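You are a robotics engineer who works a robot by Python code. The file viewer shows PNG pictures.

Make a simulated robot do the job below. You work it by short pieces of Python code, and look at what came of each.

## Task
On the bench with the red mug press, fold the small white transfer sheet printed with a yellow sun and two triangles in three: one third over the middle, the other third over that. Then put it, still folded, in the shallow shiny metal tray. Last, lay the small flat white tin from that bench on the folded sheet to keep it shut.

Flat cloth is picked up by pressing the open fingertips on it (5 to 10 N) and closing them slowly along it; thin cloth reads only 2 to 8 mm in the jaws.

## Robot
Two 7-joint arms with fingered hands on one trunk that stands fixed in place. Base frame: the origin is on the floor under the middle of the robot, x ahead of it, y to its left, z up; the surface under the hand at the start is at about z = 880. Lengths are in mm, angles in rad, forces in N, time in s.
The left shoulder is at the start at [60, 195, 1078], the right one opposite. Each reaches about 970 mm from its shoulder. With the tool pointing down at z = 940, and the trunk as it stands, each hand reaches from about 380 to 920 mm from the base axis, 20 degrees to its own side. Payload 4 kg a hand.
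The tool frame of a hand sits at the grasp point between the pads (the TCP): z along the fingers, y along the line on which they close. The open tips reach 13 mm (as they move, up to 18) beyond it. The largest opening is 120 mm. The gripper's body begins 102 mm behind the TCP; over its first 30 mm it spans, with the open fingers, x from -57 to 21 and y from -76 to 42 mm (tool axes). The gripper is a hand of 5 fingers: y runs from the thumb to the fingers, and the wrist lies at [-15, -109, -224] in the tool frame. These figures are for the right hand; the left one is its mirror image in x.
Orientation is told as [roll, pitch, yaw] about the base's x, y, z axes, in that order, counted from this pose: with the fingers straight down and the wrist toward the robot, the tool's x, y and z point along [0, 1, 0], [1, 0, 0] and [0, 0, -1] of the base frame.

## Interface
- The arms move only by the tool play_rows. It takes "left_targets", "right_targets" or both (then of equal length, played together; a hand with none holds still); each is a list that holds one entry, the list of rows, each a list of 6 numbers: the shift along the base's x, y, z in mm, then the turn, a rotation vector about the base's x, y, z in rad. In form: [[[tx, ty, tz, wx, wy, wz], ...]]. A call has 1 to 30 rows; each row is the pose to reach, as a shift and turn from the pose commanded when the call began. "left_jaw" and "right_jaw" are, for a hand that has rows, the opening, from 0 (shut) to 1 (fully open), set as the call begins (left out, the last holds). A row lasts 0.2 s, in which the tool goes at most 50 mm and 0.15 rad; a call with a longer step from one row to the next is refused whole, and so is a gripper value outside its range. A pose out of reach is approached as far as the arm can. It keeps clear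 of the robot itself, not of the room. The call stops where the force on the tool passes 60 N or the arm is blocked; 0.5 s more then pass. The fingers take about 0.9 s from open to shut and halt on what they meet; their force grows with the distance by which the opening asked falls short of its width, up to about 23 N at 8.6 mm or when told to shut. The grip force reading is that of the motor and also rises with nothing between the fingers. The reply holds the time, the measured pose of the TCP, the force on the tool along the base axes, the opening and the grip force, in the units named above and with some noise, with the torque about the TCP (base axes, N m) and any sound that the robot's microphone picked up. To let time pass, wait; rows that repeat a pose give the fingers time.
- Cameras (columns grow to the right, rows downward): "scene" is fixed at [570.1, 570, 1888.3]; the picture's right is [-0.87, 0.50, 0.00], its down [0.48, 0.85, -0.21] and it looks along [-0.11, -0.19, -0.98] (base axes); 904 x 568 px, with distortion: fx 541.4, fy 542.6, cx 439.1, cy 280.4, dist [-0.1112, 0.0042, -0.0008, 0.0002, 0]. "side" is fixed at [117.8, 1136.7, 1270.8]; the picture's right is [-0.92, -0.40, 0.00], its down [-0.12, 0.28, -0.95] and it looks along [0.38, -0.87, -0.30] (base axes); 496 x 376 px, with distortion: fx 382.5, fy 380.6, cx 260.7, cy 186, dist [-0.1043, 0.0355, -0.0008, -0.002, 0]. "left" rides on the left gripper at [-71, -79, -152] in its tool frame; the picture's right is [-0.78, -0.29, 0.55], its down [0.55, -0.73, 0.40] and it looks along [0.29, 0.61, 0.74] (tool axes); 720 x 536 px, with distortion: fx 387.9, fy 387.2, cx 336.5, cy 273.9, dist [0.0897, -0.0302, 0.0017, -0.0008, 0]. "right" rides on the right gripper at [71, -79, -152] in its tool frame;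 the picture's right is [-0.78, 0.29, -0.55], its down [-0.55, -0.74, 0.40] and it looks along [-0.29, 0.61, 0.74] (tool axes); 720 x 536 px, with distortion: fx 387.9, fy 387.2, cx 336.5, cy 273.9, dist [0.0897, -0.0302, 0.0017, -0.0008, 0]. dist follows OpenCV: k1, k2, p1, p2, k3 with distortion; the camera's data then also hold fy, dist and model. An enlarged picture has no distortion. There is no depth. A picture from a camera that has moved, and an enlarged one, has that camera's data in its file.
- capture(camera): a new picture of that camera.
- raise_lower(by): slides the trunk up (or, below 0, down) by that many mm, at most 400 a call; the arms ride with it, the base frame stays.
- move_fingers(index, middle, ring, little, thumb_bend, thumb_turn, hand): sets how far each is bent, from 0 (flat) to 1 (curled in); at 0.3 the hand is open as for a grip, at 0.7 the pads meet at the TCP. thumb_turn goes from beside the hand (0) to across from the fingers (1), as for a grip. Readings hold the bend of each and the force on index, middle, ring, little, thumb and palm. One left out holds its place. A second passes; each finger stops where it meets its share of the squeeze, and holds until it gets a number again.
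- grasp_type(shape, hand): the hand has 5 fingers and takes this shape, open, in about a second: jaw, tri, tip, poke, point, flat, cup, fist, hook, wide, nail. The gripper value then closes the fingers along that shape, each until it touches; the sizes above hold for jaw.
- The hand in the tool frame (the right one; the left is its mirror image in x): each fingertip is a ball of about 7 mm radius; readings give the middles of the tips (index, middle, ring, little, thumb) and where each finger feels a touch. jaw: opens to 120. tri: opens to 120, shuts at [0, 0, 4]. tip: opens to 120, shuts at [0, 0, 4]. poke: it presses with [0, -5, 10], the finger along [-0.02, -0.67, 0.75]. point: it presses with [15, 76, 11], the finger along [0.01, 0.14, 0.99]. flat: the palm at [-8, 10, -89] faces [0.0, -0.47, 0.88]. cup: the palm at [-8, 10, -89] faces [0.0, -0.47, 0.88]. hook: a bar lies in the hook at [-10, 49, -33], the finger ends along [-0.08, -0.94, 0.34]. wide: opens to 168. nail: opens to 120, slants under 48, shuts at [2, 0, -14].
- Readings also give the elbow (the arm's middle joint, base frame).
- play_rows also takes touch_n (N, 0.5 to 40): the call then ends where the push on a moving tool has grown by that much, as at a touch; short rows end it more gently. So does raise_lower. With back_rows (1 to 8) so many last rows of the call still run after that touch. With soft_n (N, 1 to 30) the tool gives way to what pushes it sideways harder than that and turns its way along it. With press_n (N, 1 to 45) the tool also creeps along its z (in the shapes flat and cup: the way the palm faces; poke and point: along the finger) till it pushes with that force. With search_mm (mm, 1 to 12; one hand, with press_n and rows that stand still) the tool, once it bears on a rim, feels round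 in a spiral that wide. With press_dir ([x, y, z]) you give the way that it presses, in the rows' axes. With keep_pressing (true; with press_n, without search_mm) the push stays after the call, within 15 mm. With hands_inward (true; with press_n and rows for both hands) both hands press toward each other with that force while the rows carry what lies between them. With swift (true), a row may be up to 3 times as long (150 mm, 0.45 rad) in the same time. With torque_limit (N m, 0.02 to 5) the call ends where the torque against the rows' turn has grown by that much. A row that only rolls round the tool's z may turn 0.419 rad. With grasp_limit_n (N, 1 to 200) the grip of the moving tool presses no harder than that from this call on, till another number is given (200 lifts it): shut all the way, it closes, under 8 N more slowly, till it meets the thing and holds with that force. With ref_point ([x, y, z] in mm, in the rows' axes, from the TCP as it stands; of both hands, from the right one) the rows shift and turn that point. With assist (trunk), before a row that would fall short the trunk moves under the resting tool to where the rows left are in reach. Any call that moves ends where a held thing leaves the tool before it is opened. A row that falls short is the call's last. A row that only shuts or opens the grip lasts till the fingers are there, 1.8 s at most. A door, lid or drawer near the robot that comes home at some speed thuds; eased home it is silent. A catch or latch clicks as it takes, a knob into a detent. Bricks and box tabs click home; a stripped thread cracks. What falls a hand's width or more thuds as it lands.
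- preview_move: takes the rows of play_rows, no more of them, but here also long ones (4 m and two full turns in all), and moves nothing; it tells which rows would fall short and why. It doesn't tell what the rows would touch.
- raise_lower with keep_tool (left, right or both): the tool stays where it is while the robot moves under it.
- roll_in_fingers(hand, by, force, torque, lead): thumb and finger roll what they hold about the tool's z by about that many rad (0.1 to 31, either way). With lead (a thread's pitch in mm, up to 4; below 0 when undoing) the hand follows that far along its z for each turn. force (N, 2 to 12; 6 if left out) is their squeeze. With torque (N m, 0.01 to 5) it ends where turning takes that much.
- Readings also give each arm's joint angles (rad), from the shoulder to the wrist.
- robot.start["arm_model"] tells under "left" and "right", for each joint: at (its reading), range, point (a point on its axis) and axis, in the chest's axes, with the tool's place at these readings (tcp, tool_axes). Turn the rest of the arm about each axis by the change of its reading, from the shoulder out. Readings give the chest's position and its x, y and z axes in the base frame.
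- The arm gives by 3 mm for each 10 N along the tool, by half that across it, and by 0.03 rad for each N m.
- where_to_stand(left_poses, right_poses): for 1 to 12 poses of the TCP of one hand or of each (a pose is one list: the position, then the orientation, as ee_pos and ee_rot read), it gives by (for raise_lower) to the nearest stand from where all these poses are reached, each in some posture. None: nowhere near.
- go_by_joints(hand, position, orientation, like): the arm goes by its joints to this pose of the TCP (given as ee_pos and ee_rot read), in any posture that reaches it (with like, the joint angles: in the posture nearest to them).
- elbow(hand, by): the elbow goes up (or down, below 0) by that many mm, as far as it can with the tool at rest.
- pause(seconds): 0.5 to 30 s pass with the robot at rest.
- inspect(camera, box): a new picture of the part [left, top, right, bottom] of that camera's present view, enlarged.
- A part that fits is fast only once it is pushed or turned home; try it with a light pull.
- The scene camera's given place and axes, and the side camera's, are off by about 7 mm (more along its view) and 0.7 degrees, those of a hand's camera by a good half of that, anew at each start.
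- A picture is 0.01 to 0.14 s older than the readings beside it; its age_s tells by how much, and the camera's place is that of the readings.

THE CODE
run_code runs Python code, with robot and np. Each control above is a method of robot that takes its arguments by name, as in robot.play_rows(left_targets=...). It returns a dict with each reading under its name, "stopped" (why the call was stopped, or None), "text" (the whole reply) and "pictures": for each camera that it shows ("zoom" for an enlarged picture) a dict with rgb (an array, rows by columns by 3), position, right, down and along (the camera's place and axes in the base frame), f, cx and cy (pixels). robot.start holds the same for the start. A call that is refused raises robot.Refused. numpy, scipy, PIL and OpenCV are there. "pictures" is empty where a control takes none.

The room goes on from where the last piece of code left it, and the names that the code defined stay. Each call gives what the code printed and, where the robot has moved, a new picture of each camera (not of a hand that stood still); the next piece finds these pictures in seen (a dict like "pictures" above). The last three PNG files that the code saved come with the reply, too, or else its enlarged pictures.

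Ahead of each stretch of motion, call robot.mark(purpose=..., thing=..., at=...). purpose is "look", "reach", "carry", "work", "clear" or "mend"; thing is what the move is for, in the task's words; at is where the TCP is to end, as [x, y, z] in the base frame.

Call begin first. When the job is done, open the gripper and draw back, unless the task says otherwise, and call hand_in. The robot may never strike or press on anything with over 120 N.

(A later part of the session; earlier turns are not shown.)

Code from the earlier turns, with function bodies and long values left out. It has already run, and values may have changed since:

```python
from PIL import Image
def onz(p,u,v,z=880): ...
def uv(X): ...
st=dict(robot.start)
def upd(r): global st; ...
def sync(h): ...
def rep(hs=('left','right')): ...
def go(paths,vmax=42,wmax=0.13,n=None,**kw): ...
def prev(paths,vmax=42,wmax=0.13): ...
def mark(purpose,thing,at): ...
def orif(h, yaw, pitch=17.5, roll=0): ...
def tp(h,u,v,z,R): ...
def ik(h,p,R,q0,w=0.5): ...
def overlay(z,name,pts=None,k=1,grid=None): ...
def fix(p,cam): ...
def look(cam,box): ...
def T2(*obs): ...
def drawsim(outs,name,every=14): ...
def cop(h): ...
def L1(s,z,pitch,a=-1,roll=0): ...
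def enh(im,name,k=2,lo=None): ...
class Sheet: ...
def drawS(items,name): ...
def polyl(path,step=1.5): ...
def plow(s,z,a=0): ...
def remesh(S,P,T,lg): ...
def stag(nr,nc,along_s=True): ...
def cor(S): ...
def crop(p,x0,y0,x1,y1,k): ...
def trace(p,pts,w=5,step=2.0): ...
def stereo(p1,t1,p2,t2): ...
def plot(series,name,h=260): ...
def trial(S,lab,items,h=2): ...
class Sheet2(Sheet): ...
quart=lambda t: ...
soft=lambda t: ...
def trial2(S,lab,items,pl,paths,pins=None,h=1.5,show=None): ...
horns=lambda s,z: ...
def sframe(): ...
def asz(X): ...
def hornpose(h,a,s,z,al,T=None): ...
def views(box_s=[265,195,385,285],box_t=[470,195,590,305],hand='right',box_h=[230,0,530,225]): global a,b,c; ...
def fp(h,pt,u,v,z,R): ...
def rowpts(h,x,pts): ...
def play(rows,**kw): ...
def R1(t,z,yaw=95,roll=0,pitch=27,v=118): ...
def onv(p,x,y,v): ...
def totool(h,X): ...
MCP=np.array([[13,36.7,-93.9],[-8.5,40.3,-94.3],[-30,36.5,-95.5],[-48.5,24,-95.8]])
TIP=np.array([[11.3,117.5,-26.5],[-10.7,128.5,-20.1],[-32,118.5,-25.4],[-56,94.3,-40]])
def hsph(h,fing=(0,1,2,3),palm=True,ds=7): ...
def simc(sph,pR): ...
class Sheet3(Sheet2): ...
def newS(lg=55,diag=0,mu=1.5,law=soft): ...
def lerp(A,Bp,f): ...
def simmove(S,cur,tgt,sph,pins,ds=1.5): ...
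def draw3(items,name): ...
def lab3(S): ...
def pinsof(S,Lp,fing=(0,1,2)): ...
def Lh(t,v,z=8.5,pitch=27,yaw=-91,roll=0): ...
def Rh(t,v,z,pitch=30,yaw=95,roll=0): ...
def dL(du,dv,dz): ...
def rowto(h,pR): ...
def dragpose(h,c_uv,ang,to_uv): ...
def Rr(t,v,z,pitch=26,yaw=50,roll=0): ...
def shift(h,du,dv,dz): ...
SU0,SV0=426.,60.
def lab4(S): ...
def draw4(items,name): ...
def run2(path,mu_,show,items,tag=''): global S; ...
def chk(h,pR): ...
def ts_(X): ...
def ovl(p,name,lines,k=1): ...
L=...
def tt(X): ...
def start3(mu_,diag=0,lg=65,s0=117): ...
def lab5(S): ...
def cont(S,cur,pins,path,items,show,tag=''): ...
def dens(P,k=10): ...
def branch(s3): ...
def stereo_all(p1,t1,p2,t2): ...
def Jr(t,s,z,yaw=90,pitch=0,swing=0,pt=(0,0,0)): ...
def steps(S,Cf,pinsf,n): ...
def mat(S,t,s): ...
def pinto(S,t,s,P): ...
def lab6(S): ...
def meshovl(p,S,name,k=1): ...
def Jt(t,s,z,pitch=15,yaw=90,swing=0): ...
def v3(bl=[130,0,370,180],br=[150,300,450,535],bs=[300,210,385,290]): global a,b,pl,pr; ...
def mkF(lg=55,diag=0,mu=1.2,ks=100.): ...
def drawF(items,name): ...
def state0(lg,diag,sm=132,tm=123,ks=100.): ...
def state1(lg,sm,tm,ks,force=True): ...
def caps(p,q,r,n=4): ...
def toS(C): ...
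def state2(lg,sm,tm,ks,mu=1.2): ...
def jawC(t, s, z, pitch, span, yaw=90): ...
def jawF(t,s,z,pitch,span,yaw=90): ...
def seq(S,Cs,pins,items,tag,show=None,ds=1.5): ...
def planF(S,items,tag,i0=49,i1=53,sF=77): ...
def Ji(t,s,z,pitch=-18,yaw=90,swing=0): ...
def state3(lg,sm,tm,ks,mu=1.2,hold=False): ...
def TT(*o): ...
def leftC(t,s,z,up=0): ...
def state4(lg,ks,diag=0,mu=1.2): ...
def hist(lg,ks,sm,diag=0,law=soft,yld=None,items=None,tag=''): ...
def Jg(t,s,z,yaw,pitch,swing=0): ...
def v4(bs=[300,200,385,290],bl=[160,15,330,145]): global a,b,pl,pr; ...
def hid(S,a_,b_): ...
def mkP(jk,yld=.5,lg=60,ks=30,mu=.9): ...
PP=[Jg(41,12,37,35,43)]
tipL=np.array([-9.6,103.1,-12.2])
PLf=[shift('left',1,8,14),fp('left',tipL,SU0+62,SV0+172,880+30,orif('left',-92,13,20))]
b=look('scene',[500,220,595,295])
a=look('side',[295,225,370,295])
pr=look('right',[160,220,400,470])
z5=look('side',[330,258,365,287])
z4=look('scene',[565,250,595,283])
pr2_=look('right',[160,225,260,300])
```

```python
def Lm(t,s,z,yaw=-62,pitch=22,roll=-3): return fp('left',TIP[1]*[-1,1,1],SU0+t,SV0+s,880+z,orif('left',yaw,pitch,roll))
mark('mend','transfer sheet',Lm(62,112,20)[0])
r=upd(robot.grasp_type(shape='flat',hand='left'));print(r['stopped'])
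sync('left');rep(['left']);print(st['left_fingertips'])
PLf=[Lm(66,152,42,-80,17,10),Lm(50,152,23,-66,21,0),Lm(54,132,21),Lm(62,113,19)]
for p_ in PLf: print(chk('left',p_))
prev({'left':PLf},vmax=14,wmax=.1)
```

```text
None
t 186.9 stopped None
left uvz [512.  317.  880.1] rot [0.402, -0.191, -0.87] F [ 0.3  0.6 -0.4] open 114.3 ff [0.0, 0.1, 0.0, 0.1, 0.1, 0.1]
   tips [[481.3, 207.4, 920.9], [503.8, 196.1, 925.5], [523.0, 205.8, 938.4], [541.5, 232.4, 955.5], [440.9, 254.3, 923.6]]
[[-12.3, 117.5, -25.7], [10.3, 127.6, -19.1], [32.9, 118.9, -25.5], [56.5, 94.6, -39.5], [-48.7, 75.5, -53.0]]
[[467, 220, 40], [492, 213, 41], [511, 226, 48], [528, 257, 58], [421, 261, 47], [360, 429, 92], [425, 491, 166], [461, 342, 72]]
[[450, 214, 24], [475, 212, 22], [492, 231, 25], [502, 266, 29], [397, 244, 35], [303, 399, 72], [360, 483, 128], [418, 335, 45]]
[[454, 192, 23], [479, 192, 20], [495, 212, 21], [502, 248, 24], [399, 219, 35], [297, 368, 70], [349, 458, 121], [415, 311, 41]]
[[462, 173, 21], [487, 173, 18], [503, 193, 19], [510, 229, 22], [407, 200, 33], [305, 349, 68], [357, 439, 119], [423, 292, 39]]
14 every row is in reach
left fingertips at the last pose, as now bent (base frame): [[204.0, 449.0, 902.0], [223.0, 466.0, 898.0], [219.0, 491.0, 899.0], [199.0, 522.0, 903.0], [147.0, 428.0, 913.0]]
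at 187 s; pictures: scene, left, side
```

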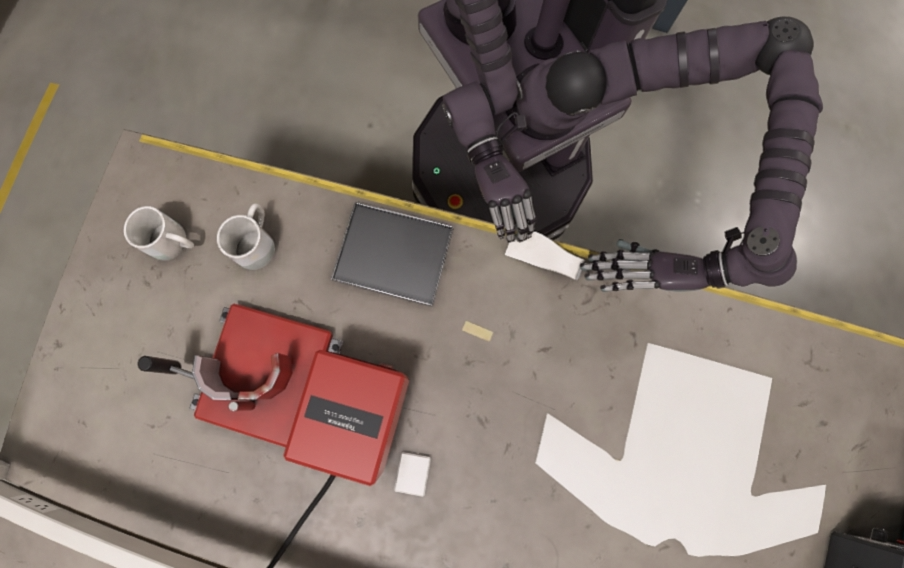

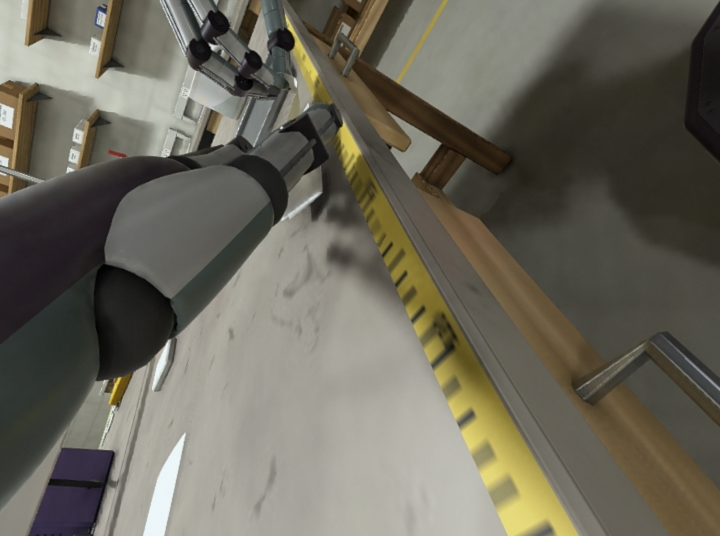

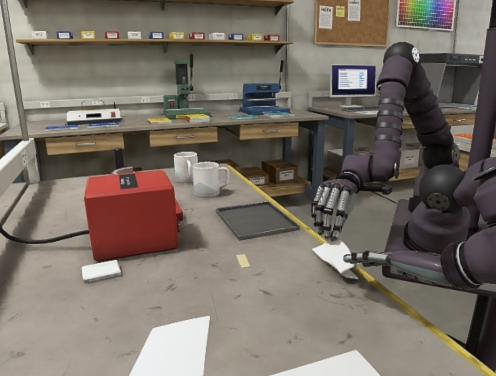

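```python
PLf=[Lm(68,153,41,-80,17,10),Lm(50,152,23,-66,21,0),Lm(54,132,20),Lm(62,113,17)]
r=go({'left':PLf},vmax=14,wmax=.1)
rep(['left'])
r=go({'left':[Lm(62,113,6)]},vmax=6)
r=play({'left':np.zeros((3,6))},press_n=7,press_dir=[0,0,-1],keep_pressing=True)
rep(['right','left']);print(cop('left'))
b=look('scene',[500,220,595,295]);overlay(b,'b.png',pts=[])
a=look('side',[295,225,370,295]);overlay(a,'a.png',k=2,pts=[])
pr=look('right',[140,200,400,470]);overlay(pr,'c.png',pts=[])
```

```text
t 190.2 stopped None
left uvz [422.  265.2 830. ] rot [-0.055, -0.378, -0.283] F [-0.5 -0.9  0. ] open 114.3 ff [0.1, 0.1, 0.0, 0.1, 0.1, 0.1]
   tips [[460.4, 172.7, 897.8], [485.8, 172.7, 894.3], [501.0, 192.5, 895.9], [509.2, 228.1, 898.7], [408.6, 201.3, 910.2]]
t 192.6 stopped None
right uvz [468.1  70.6 922. ] rot [-0.001, -0.747, 1.475] F [ 0.5 -0.2  0. ] open 0.0 ff [0.0, 0.1, 0.0, 0.0, 0.0, 0.0]
   tips [[469.1, 81.0, 919.9], [478.1, 65.6, 918.3], [485.2, 50.5, 922.3], [488.5, 32.5, 934.4], [465.2, 70.6, 913.2]]
left uvz [423.4 264.7 818.6] rot [-0.052, -0.396, -0.277] F [-0.4  0.1  5.4] open 114.3 ff [0.1, 0.1, 0.0, 0.0, 0.0, 0.0]
   tips [[461.7, 173.6, 888.2], [489.1, 174.0, 886.7], [503.1, 193.0, 886.8], [510.1, 229.3, 888.8], [409.6, 202.0, 899.5]]
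(array([-0.4,  0.1,  5.4]), np.float64(492.72509970080824), np.float64(189.5962793481486))
at 193 s; pictures: scene, left, side, b.png, a.png, c.png
```

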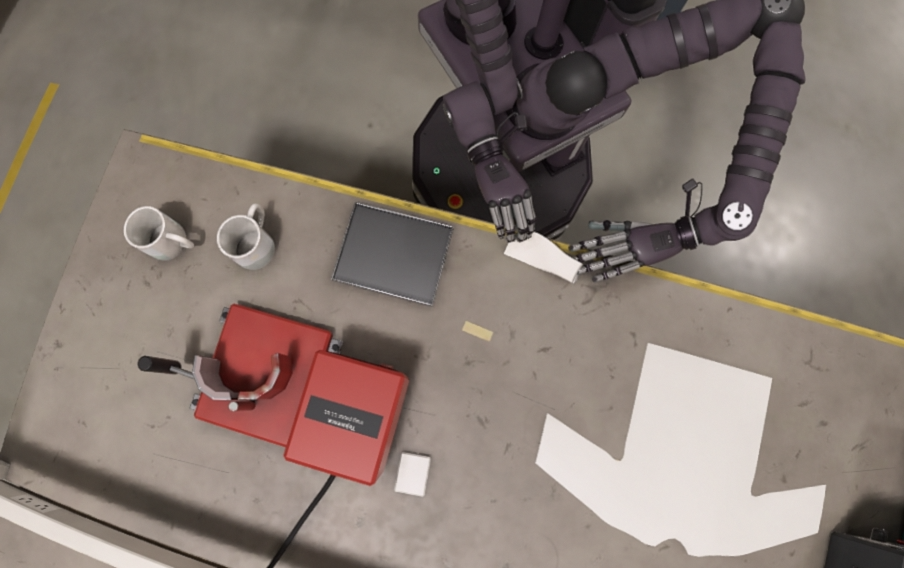

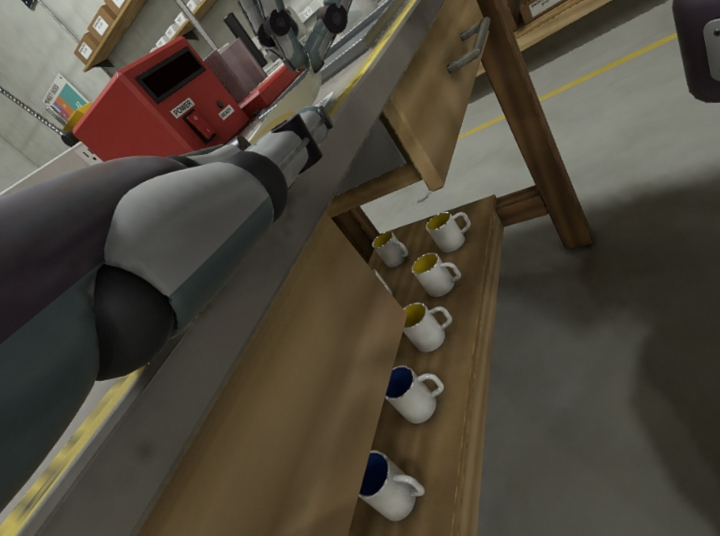

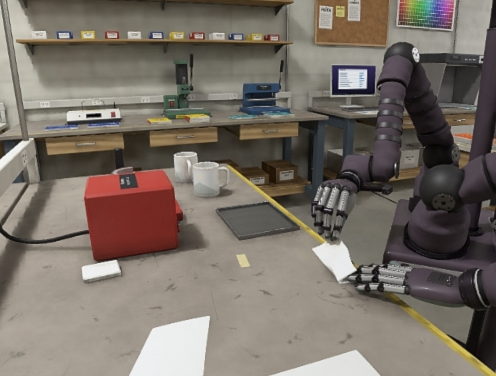

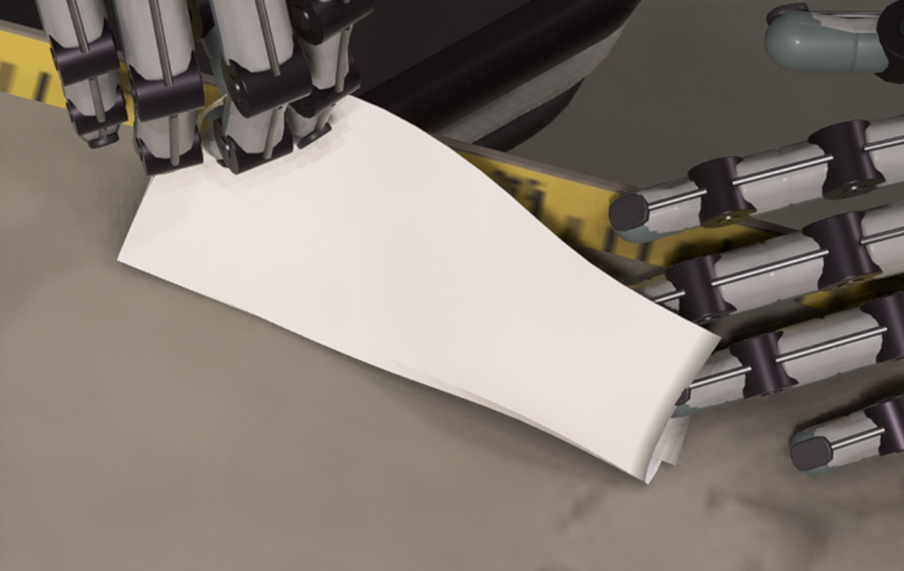

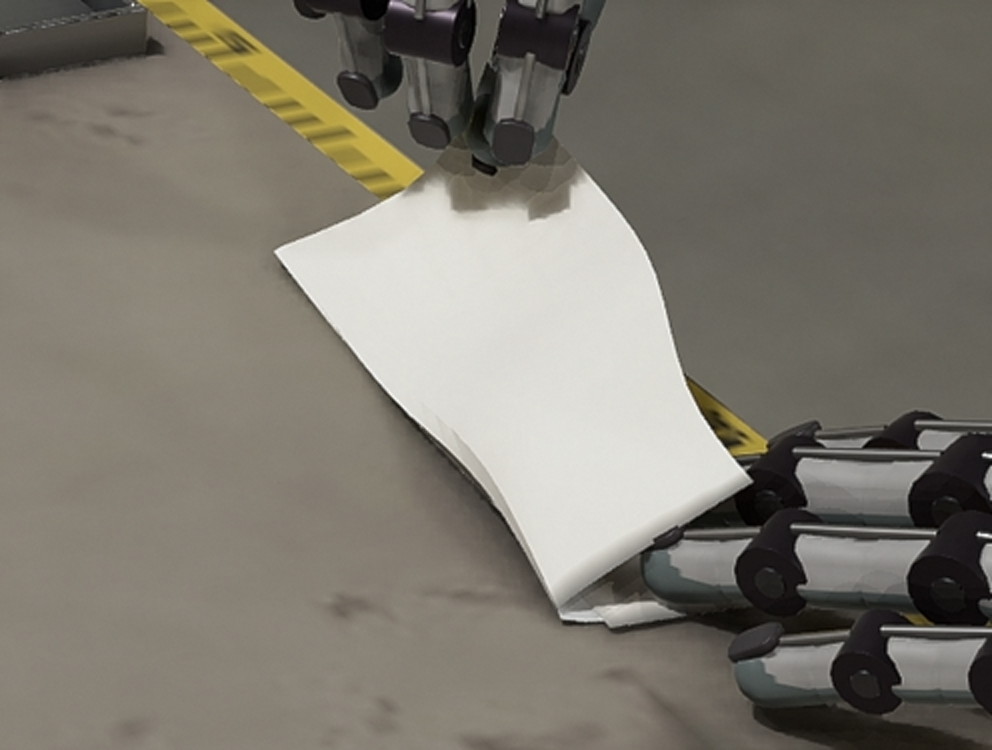

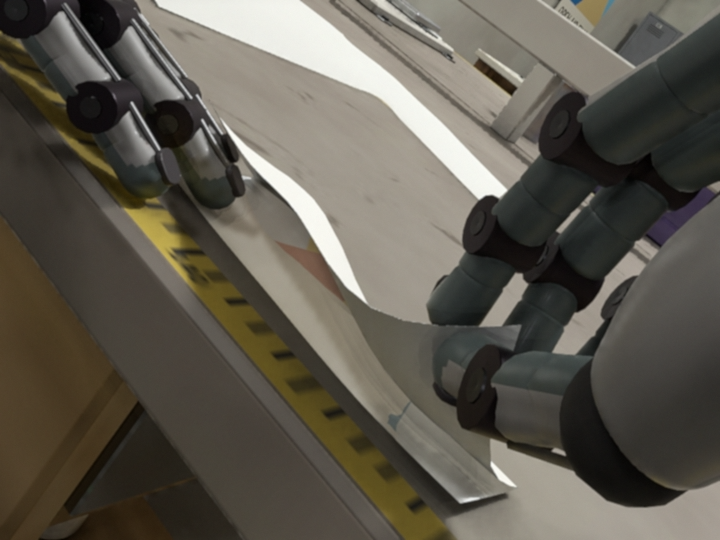

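```python
sync('right')
PP=[Jg(54,9,53,29,31,10),Jg(77,6,61,18,19,22),Jg(101,4,55,8,10,33)]
for p_ in PP: print(chk('right',p_))
prev({'right':PP},vmax=12,wmax=.1)
mark('mend','transfer sheet',PP[-1][0])
r=go({'right':PP},vmax=12,wmax=.1)
rep(['right','left'])
b=look('scene',[495,215,600,305]);overlay(b,'b.png',pts=[])
a=look('side',[280,210,370,295]);overlay(a,'a.png',k=2,pts=[])
pr=look('right',[100,100,500,500]);overlay(pr,'c.png',pts=[])
```

```text
[[482, 78, 57], [489, 62, 53], [495, 47, 55], [500, 28, 67], [475, 68, 51], [327, 33, 157], [326, -79, 190], [460, 30, 138]]
[[507, 75, 65], [511, 59, 58], [516, 42, 58], [521, 23, 65], [498, 66, 61], [379, 33, 199], [374, -81, 222], [502, 21, 145]]
[[532, 72, 59], [533, 56, 50], [536, 40, 46], [540, 19, 50], [522, 65, 56], [427, 23, 210], [411, -91, 218], [535, 6, 131]]
11 every row is in reach
right fingertips at the last pose, as now bent (base frame): [[325.0, 428.0, 940.0], [337.0, 417.0, 931.0], [350.0, 406.0, 926.0], [368.0, 395.0, 930.0], [323.0, 414.0, 935.0]]
t 195.5 stopped None
right uvz [528.3  60.6 939.7] rot [0.575, -0.179, 0.928] F [ 0.  -2.5  1.2] open 0.0 ff [0.0, 0.0, 0.0, 0.0, 0.0, 0.1]
   tips [[531.0, 70.9, 938.9], [531.7, 56.3, 929.7], [534.4, 39.2, 925.6], [538.5, 18.0, 929.6], [520.2, 62.2, 935.9]]
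left uvz [423.8 264.5 818.6] rot [-0.048, -0.407, -0.274] F [-0.   1.3  8. ] open 114.3 ff [0.1, 0.1, 0.1, 0.1, 0.1, 0.0]
   tips [[461.8, 174.1, 889.2], [487.7, 174.4, 887.1], [503.9, 193.9, 887.7], [510.0, 230.0, 889.8], [409.5, 202.3, 899.9]]
at 196 s; pictures: scene, right, side, b.png, a.png, c.png
```

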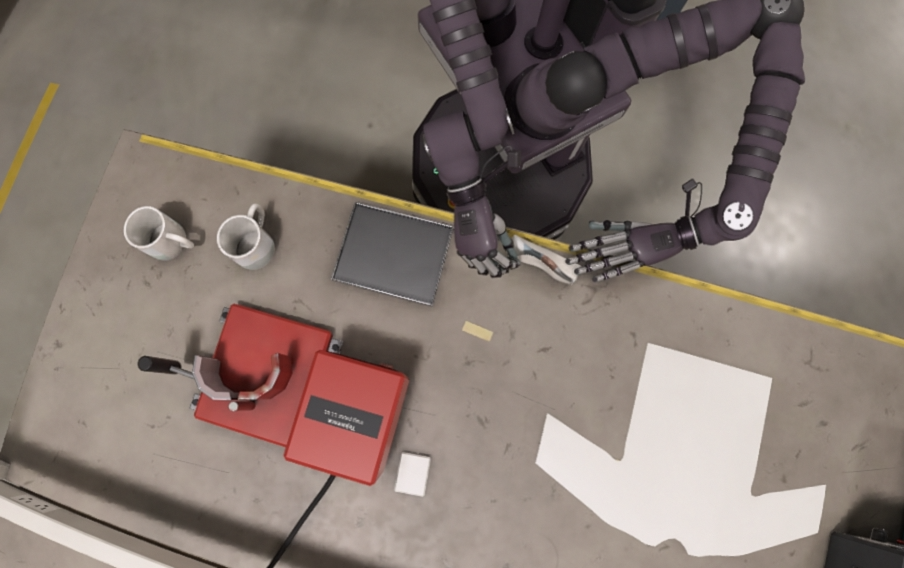

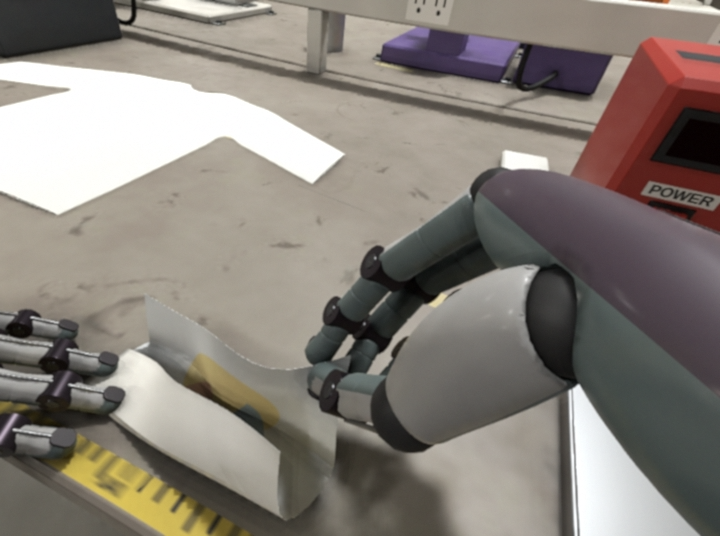

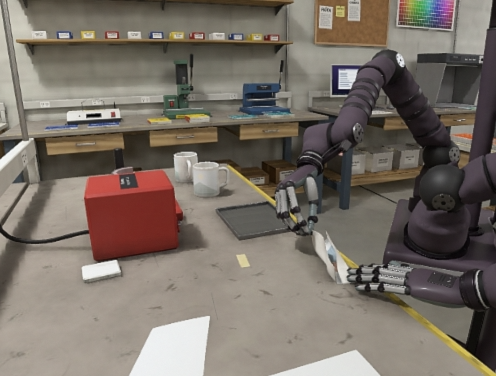

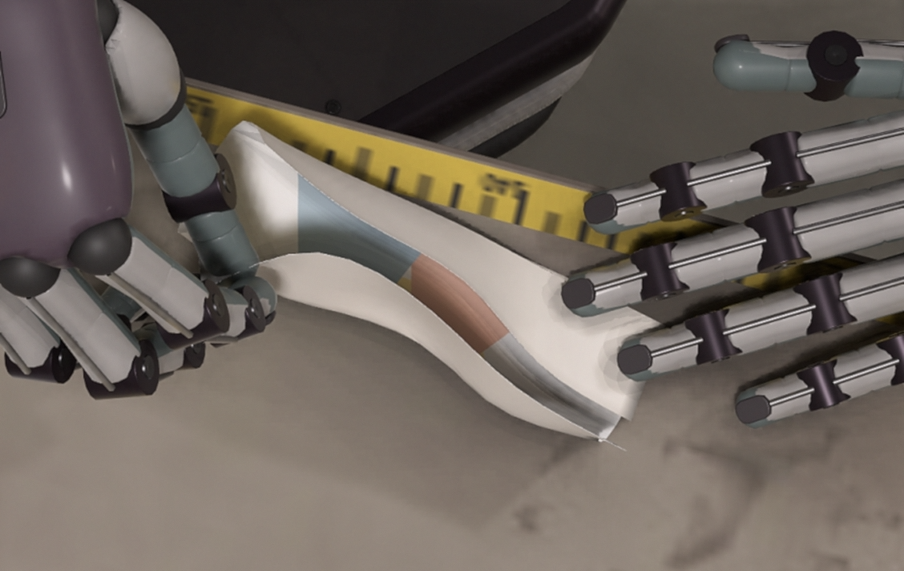

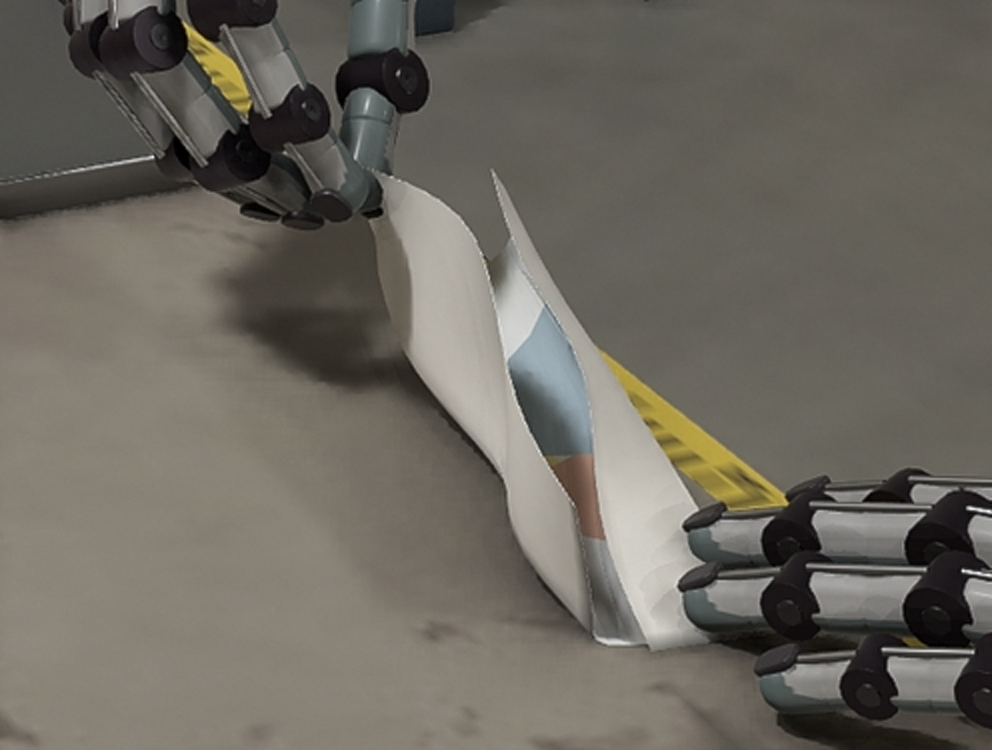

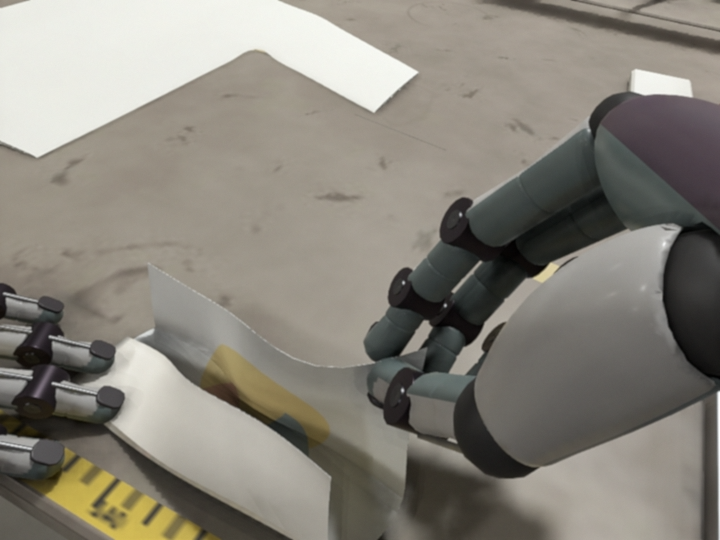

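```python
PP=[Jg(104,-4,53,6,10,35)]
mark('mend','transfer sheet',PP[-1][0])
r=go({'right':PP},vmax=5,wmax=.1)
rep(['right','left'])
def v5():
    global a,b,pr
    b=look('scene',[495,215,600,305]);overlay(b,'b.png',pts=[])
    a=look('side',[280,210,370,295]);overlay(a,'a.png',k=2,pts=[])
    pr=look('right',[40,250,420,535]);overlay(pr,'c.png',pts=[])
v5()
```

```text
t 197.0 stopped None
right uvz [531.9  54.  936.8] rot [0.611, -0.176, 0.892] F [-0.8  2.9 -1.6] open 0.0 ff [0.1, 0.1, 0.0, 0.1, 0.0, 0.0]
   tips [[535.0, 64.3, 936.4], [534.9, 48.4, 925.7], [537.3, 33.0, 922.0], [540.8, 11.5, 925.2], [524.7, 58.0, 932.9]]
left uvz [424.5 263.8 818.1] rot [-0.05, -0.403, -0.278] F [ 1.1 -3.2  6.1] open 114.3 ff [0.1, 0.0, 0.0, 0.0, 0.0, 0.1]
   tips [[462.4, 173.0, 888.4], [488.5, 172.6, 887.3], [502.9, 192.2, 886.7], [510.8, 228.7, 888.9], [410.2, 201.5, 899.3]]
at 197 s; pictures: scene, right, side, b.png, a.png, c.png
```

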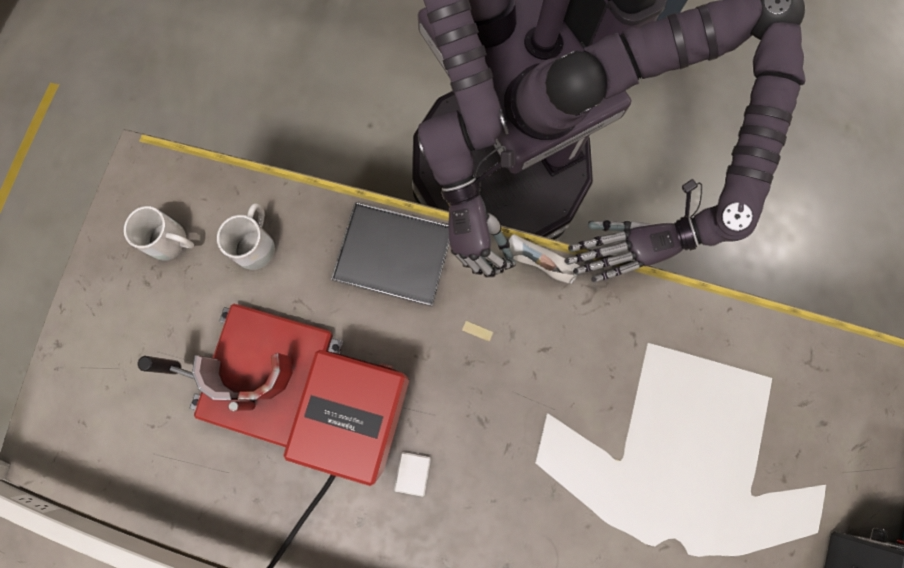

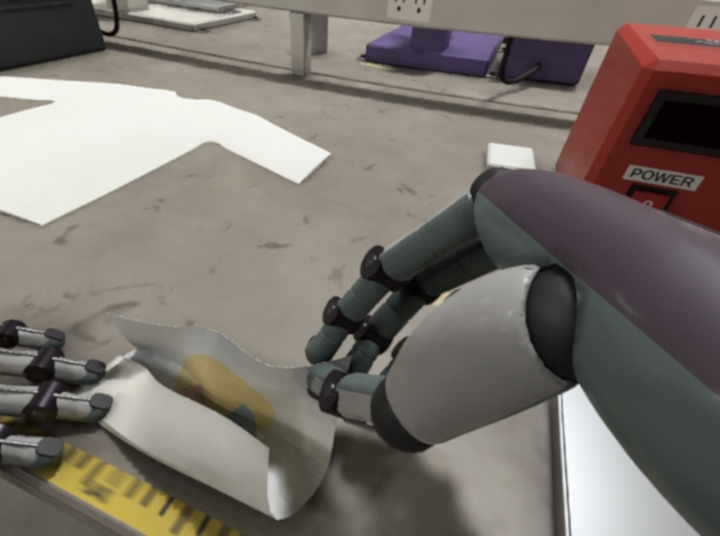

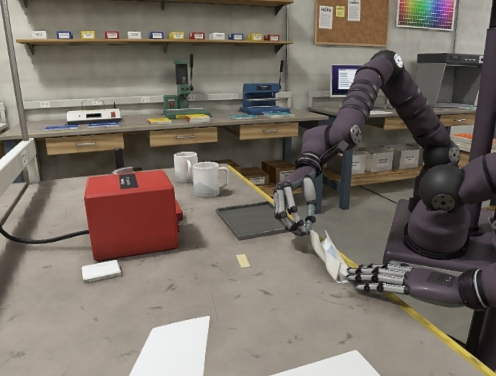

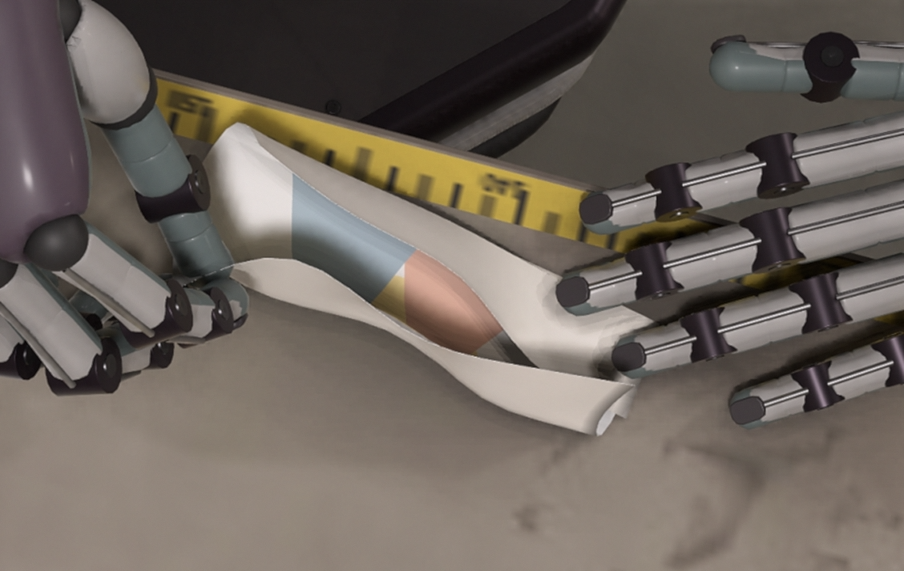

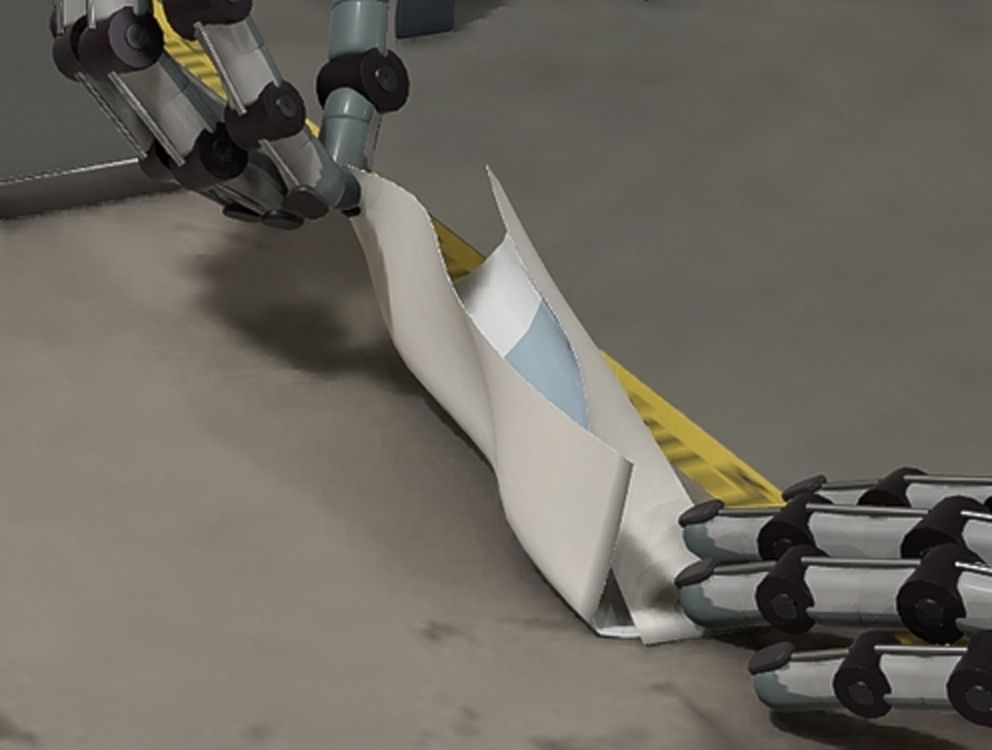

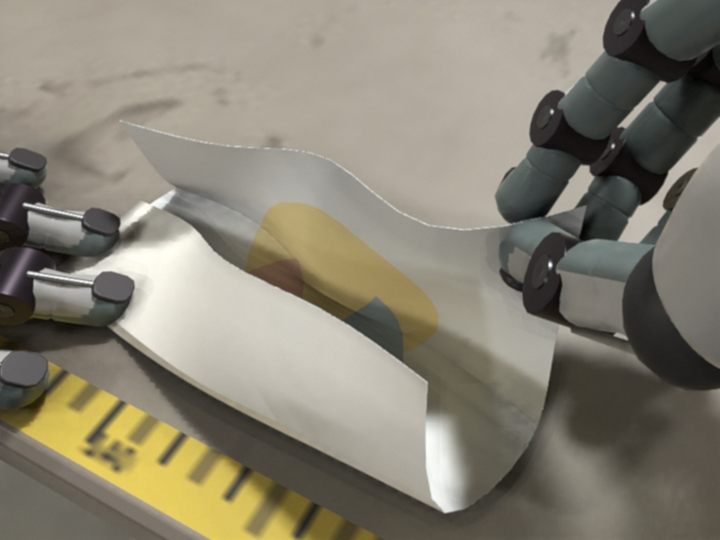

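```python
PP=[Jg(108,0,50,6,10,35)]
mark('mend','transfer sheet',Jg(70,-70,95,45,12,15)[0])
r=go({'right':PP},vmax=5,wmax=.1)
r=play({'right':np.zeros((2,6))},right_jaw=0.22,grasp_limit_n=200)
PP=[Jg(108,-25,70,8,10,33),Jg(85,-65,95,35,11,18),Jg(35,-85,90,68,12,3)]
r=go({'right':PP},vmax=28,wmax=.13)
rep(['right','left'])
b=look('scene',[495,215,600,315]);overlay(b,'b.png',pts=[])
a=look('side',[270,215,370,300]);overlay(a,'a.png',k=2,pts=[])
pr=look('right',[200,100,500,400]);overlay(pr,'c.png',pts=[])
```

```text
t 202.5 stopped None
right uvz [462.9 -23.4 976.4] rot [0.057, -0.21, 1.972] F [-0.2 -0.5  0.3] open 26.7 ff [0.0, 0.0, 0.1, 0.0, 0.0, 0.1]
   tips [[465.4, -2.5, 975.9], [480.3, -8.1, 975.2], [496.5, -13.8, 980.3], [509.6, -21.4, 994.1], [454.8, -42.1, 968.8]]
left uvz [424.  264.3 819.7] rot [-0.051, -0.408, -0.277] F [-0.1 -0.1  8.3] open 114.3 ff [0.0, 0.1, 0.2, 0.0, 0.0, 0.0]
   tips [[461.8, 173.9, 890.5], [488.4, 174.1, 887.8], [503.7, 194.5, 887.9], [510.2, 229.6, 890.8], [409.6, 202.3, 901.1]]
at 202 s; pictures: scene, right, side, b.png, a.png, c.png
```

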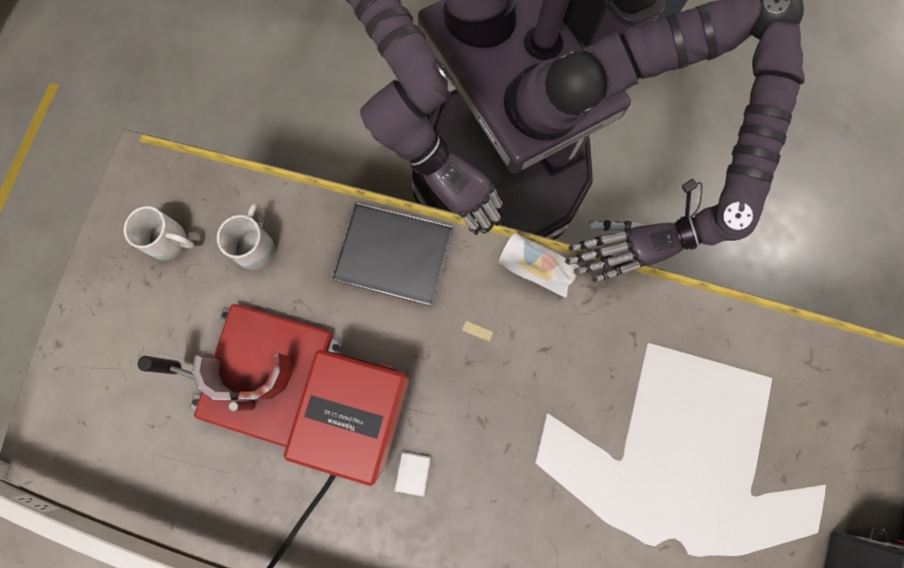

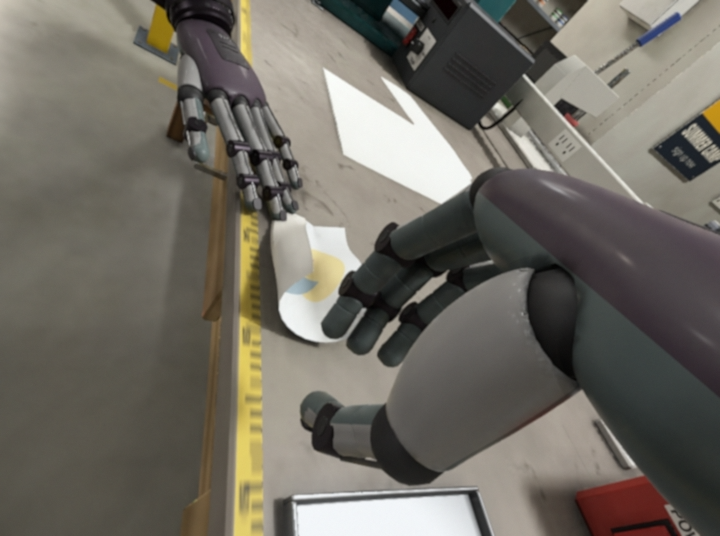

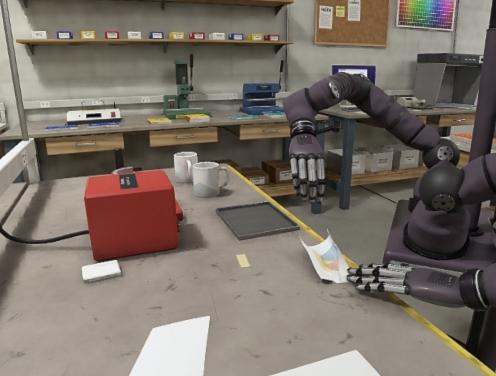

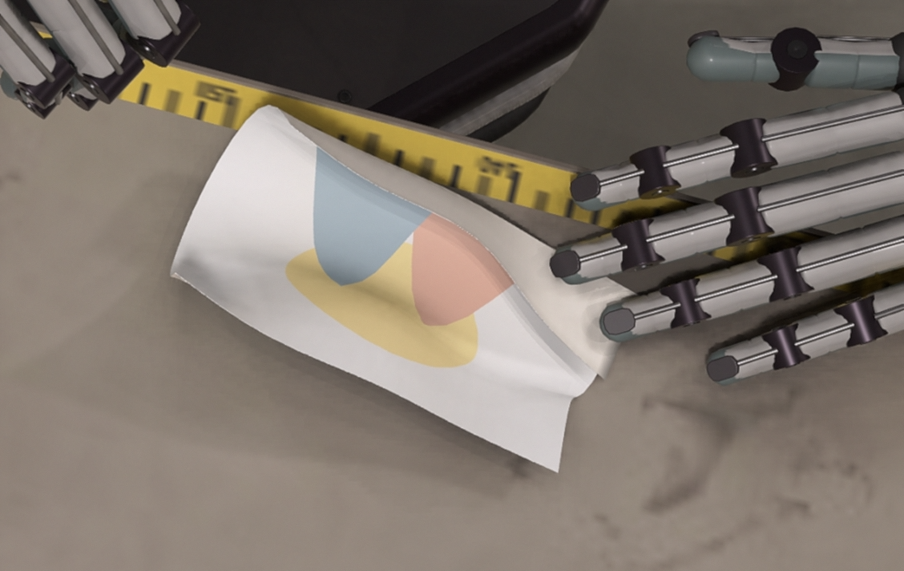

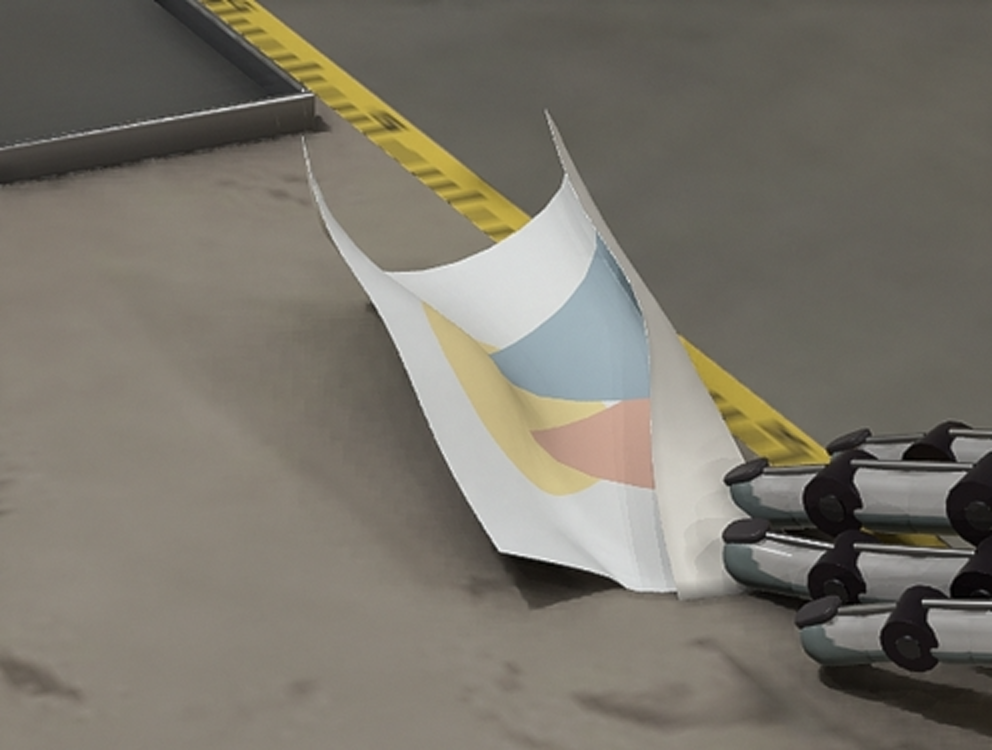

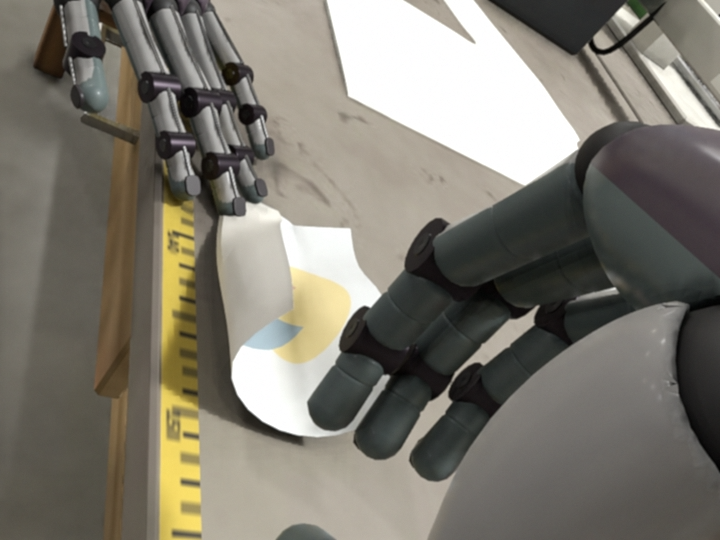

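```python
rep()
print(TIP, MCP)
b=look('scene',[495,215,600,315]); a=look('side',[270,215,370,300]); pr=look('right',[0,0,720,536]); pl=look('left',[0,0,720,536])
ovl(b,'b.png',L);overlay(a,'a.png',k=2,pts=[])
Image.fromarray(np.concatenate([pl['rgb'],pr['rgb']],1)).save('c.png')
```

```text
t 202.5 stopped None
left uvz [424.  264.3 819.7] rot [-0.051, -0.408, -0.277] F [-0.1 -0.1  8.3] open 114.3 ff [0.0, 0.1, 0.2, 0.0, 0.0, 0.0]
   tips [[461.8, 173.9, 890.5], [488.4, 174.1, 887.8], [503.7, 194.5, 887.9], [510.2, 229.6, 890.8], [409.6, 202.3, 901.1]]
right uvz [462.9 -23.4 976.4] rot [0.057, -0.21, 1.972] F [-0.2 -0.5  0.3] open 26.7 ff [0.0, 0.0, 0.1, 0.0, 0.0, 0.1]
   tips [[465.4, -2.5, 975.9], [480.3, -8.1, 975.2], [496.5, -13.8, 980.3], [509.6, -21.4, 994.1], [454.8, -42.1, 968.8]]
[[ 11.3 117.5 -26.5]
 [-10.7 128.5 -20.1]
 [-32.  118.5 -25.4]
 [-56.   94.3 -40. ]] [[ 13.   36.7 -93.9]
 [ -8.5  40.3 -94.3]
 [-30.   36.5 -95.5]
 [-48.5  24.  -95.8]]
at 202 s; pictures: b.png, a.png, c.png
```

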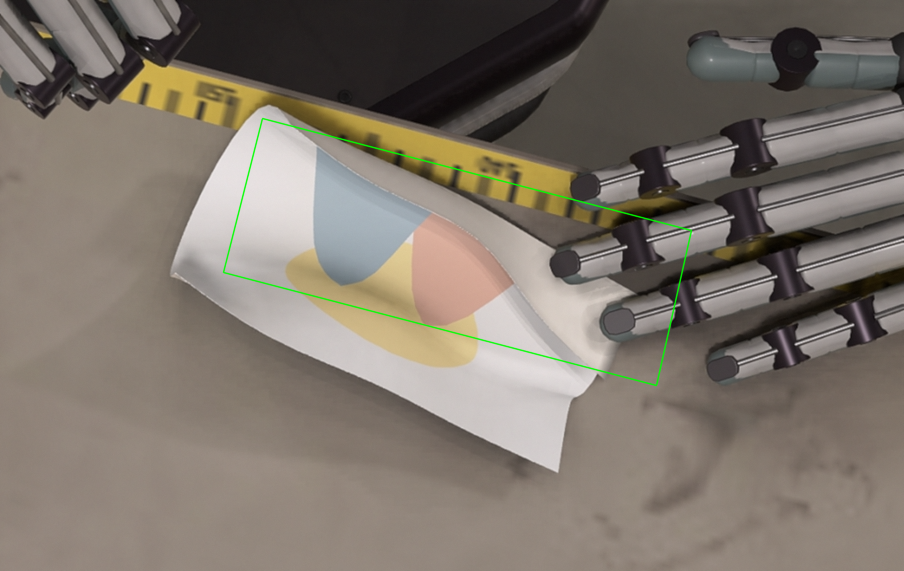

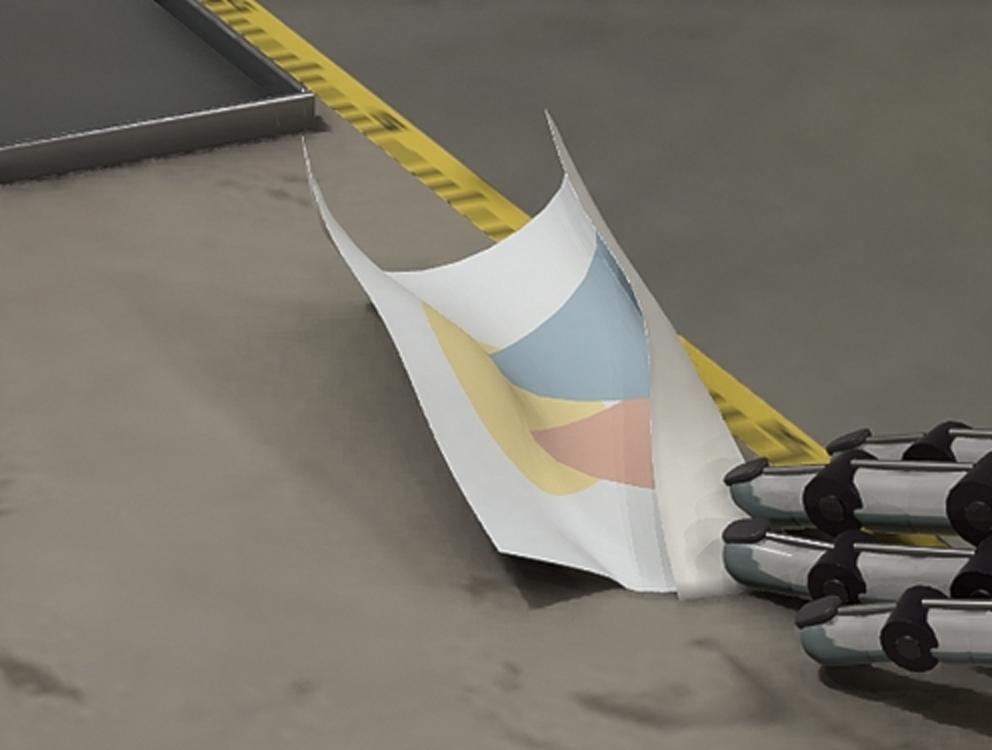

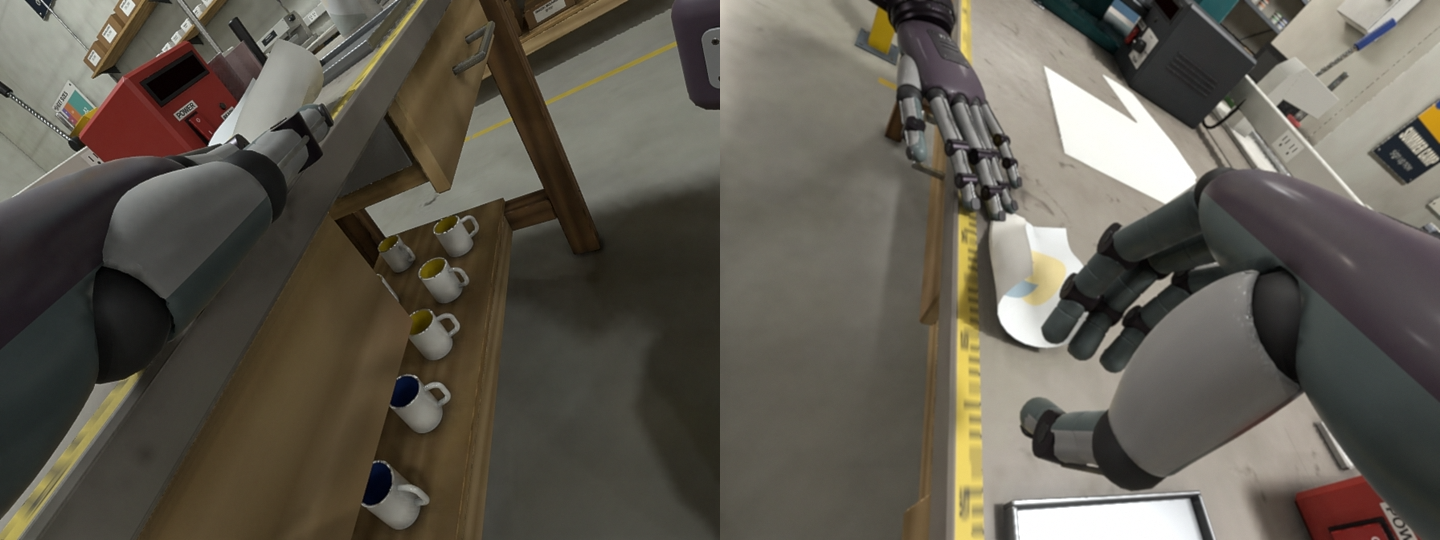

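```python
print('far-right',TT((b,173,275),(a,303/2,138/2)))
print('far-left',TT((b,557,471),(a,499/2,551/2)))
print('near-right',TT((b,277,110),(a,546/2,110/2)))
print('near-left',TT((b,598,377),(a,680/2,597/2)))
pr2=look('right',[230,190,400,370]);overlay(pr2,'c.png',pts=[])
pl2=look('left',[180,20,360,170]);overlay(pl2,'d.png',pts=[])
s0=look('scene',[380,120,760,420]);overlay(s0,'e.png',pts=[])
```

```text
far-right ([111.3, -17.9, 48.5], [1.2, 1.2])
far-left ([133.2, 122.1, 14.3], [1.3, 1.3])
near-right ([51.3, 0.9, 54.6], [0.2, 0.2])
near-left ([93.7, 131.7, -0.7], [2.0, 2.0])
at 202 s; pictures: c.png, d.png, e.png
```

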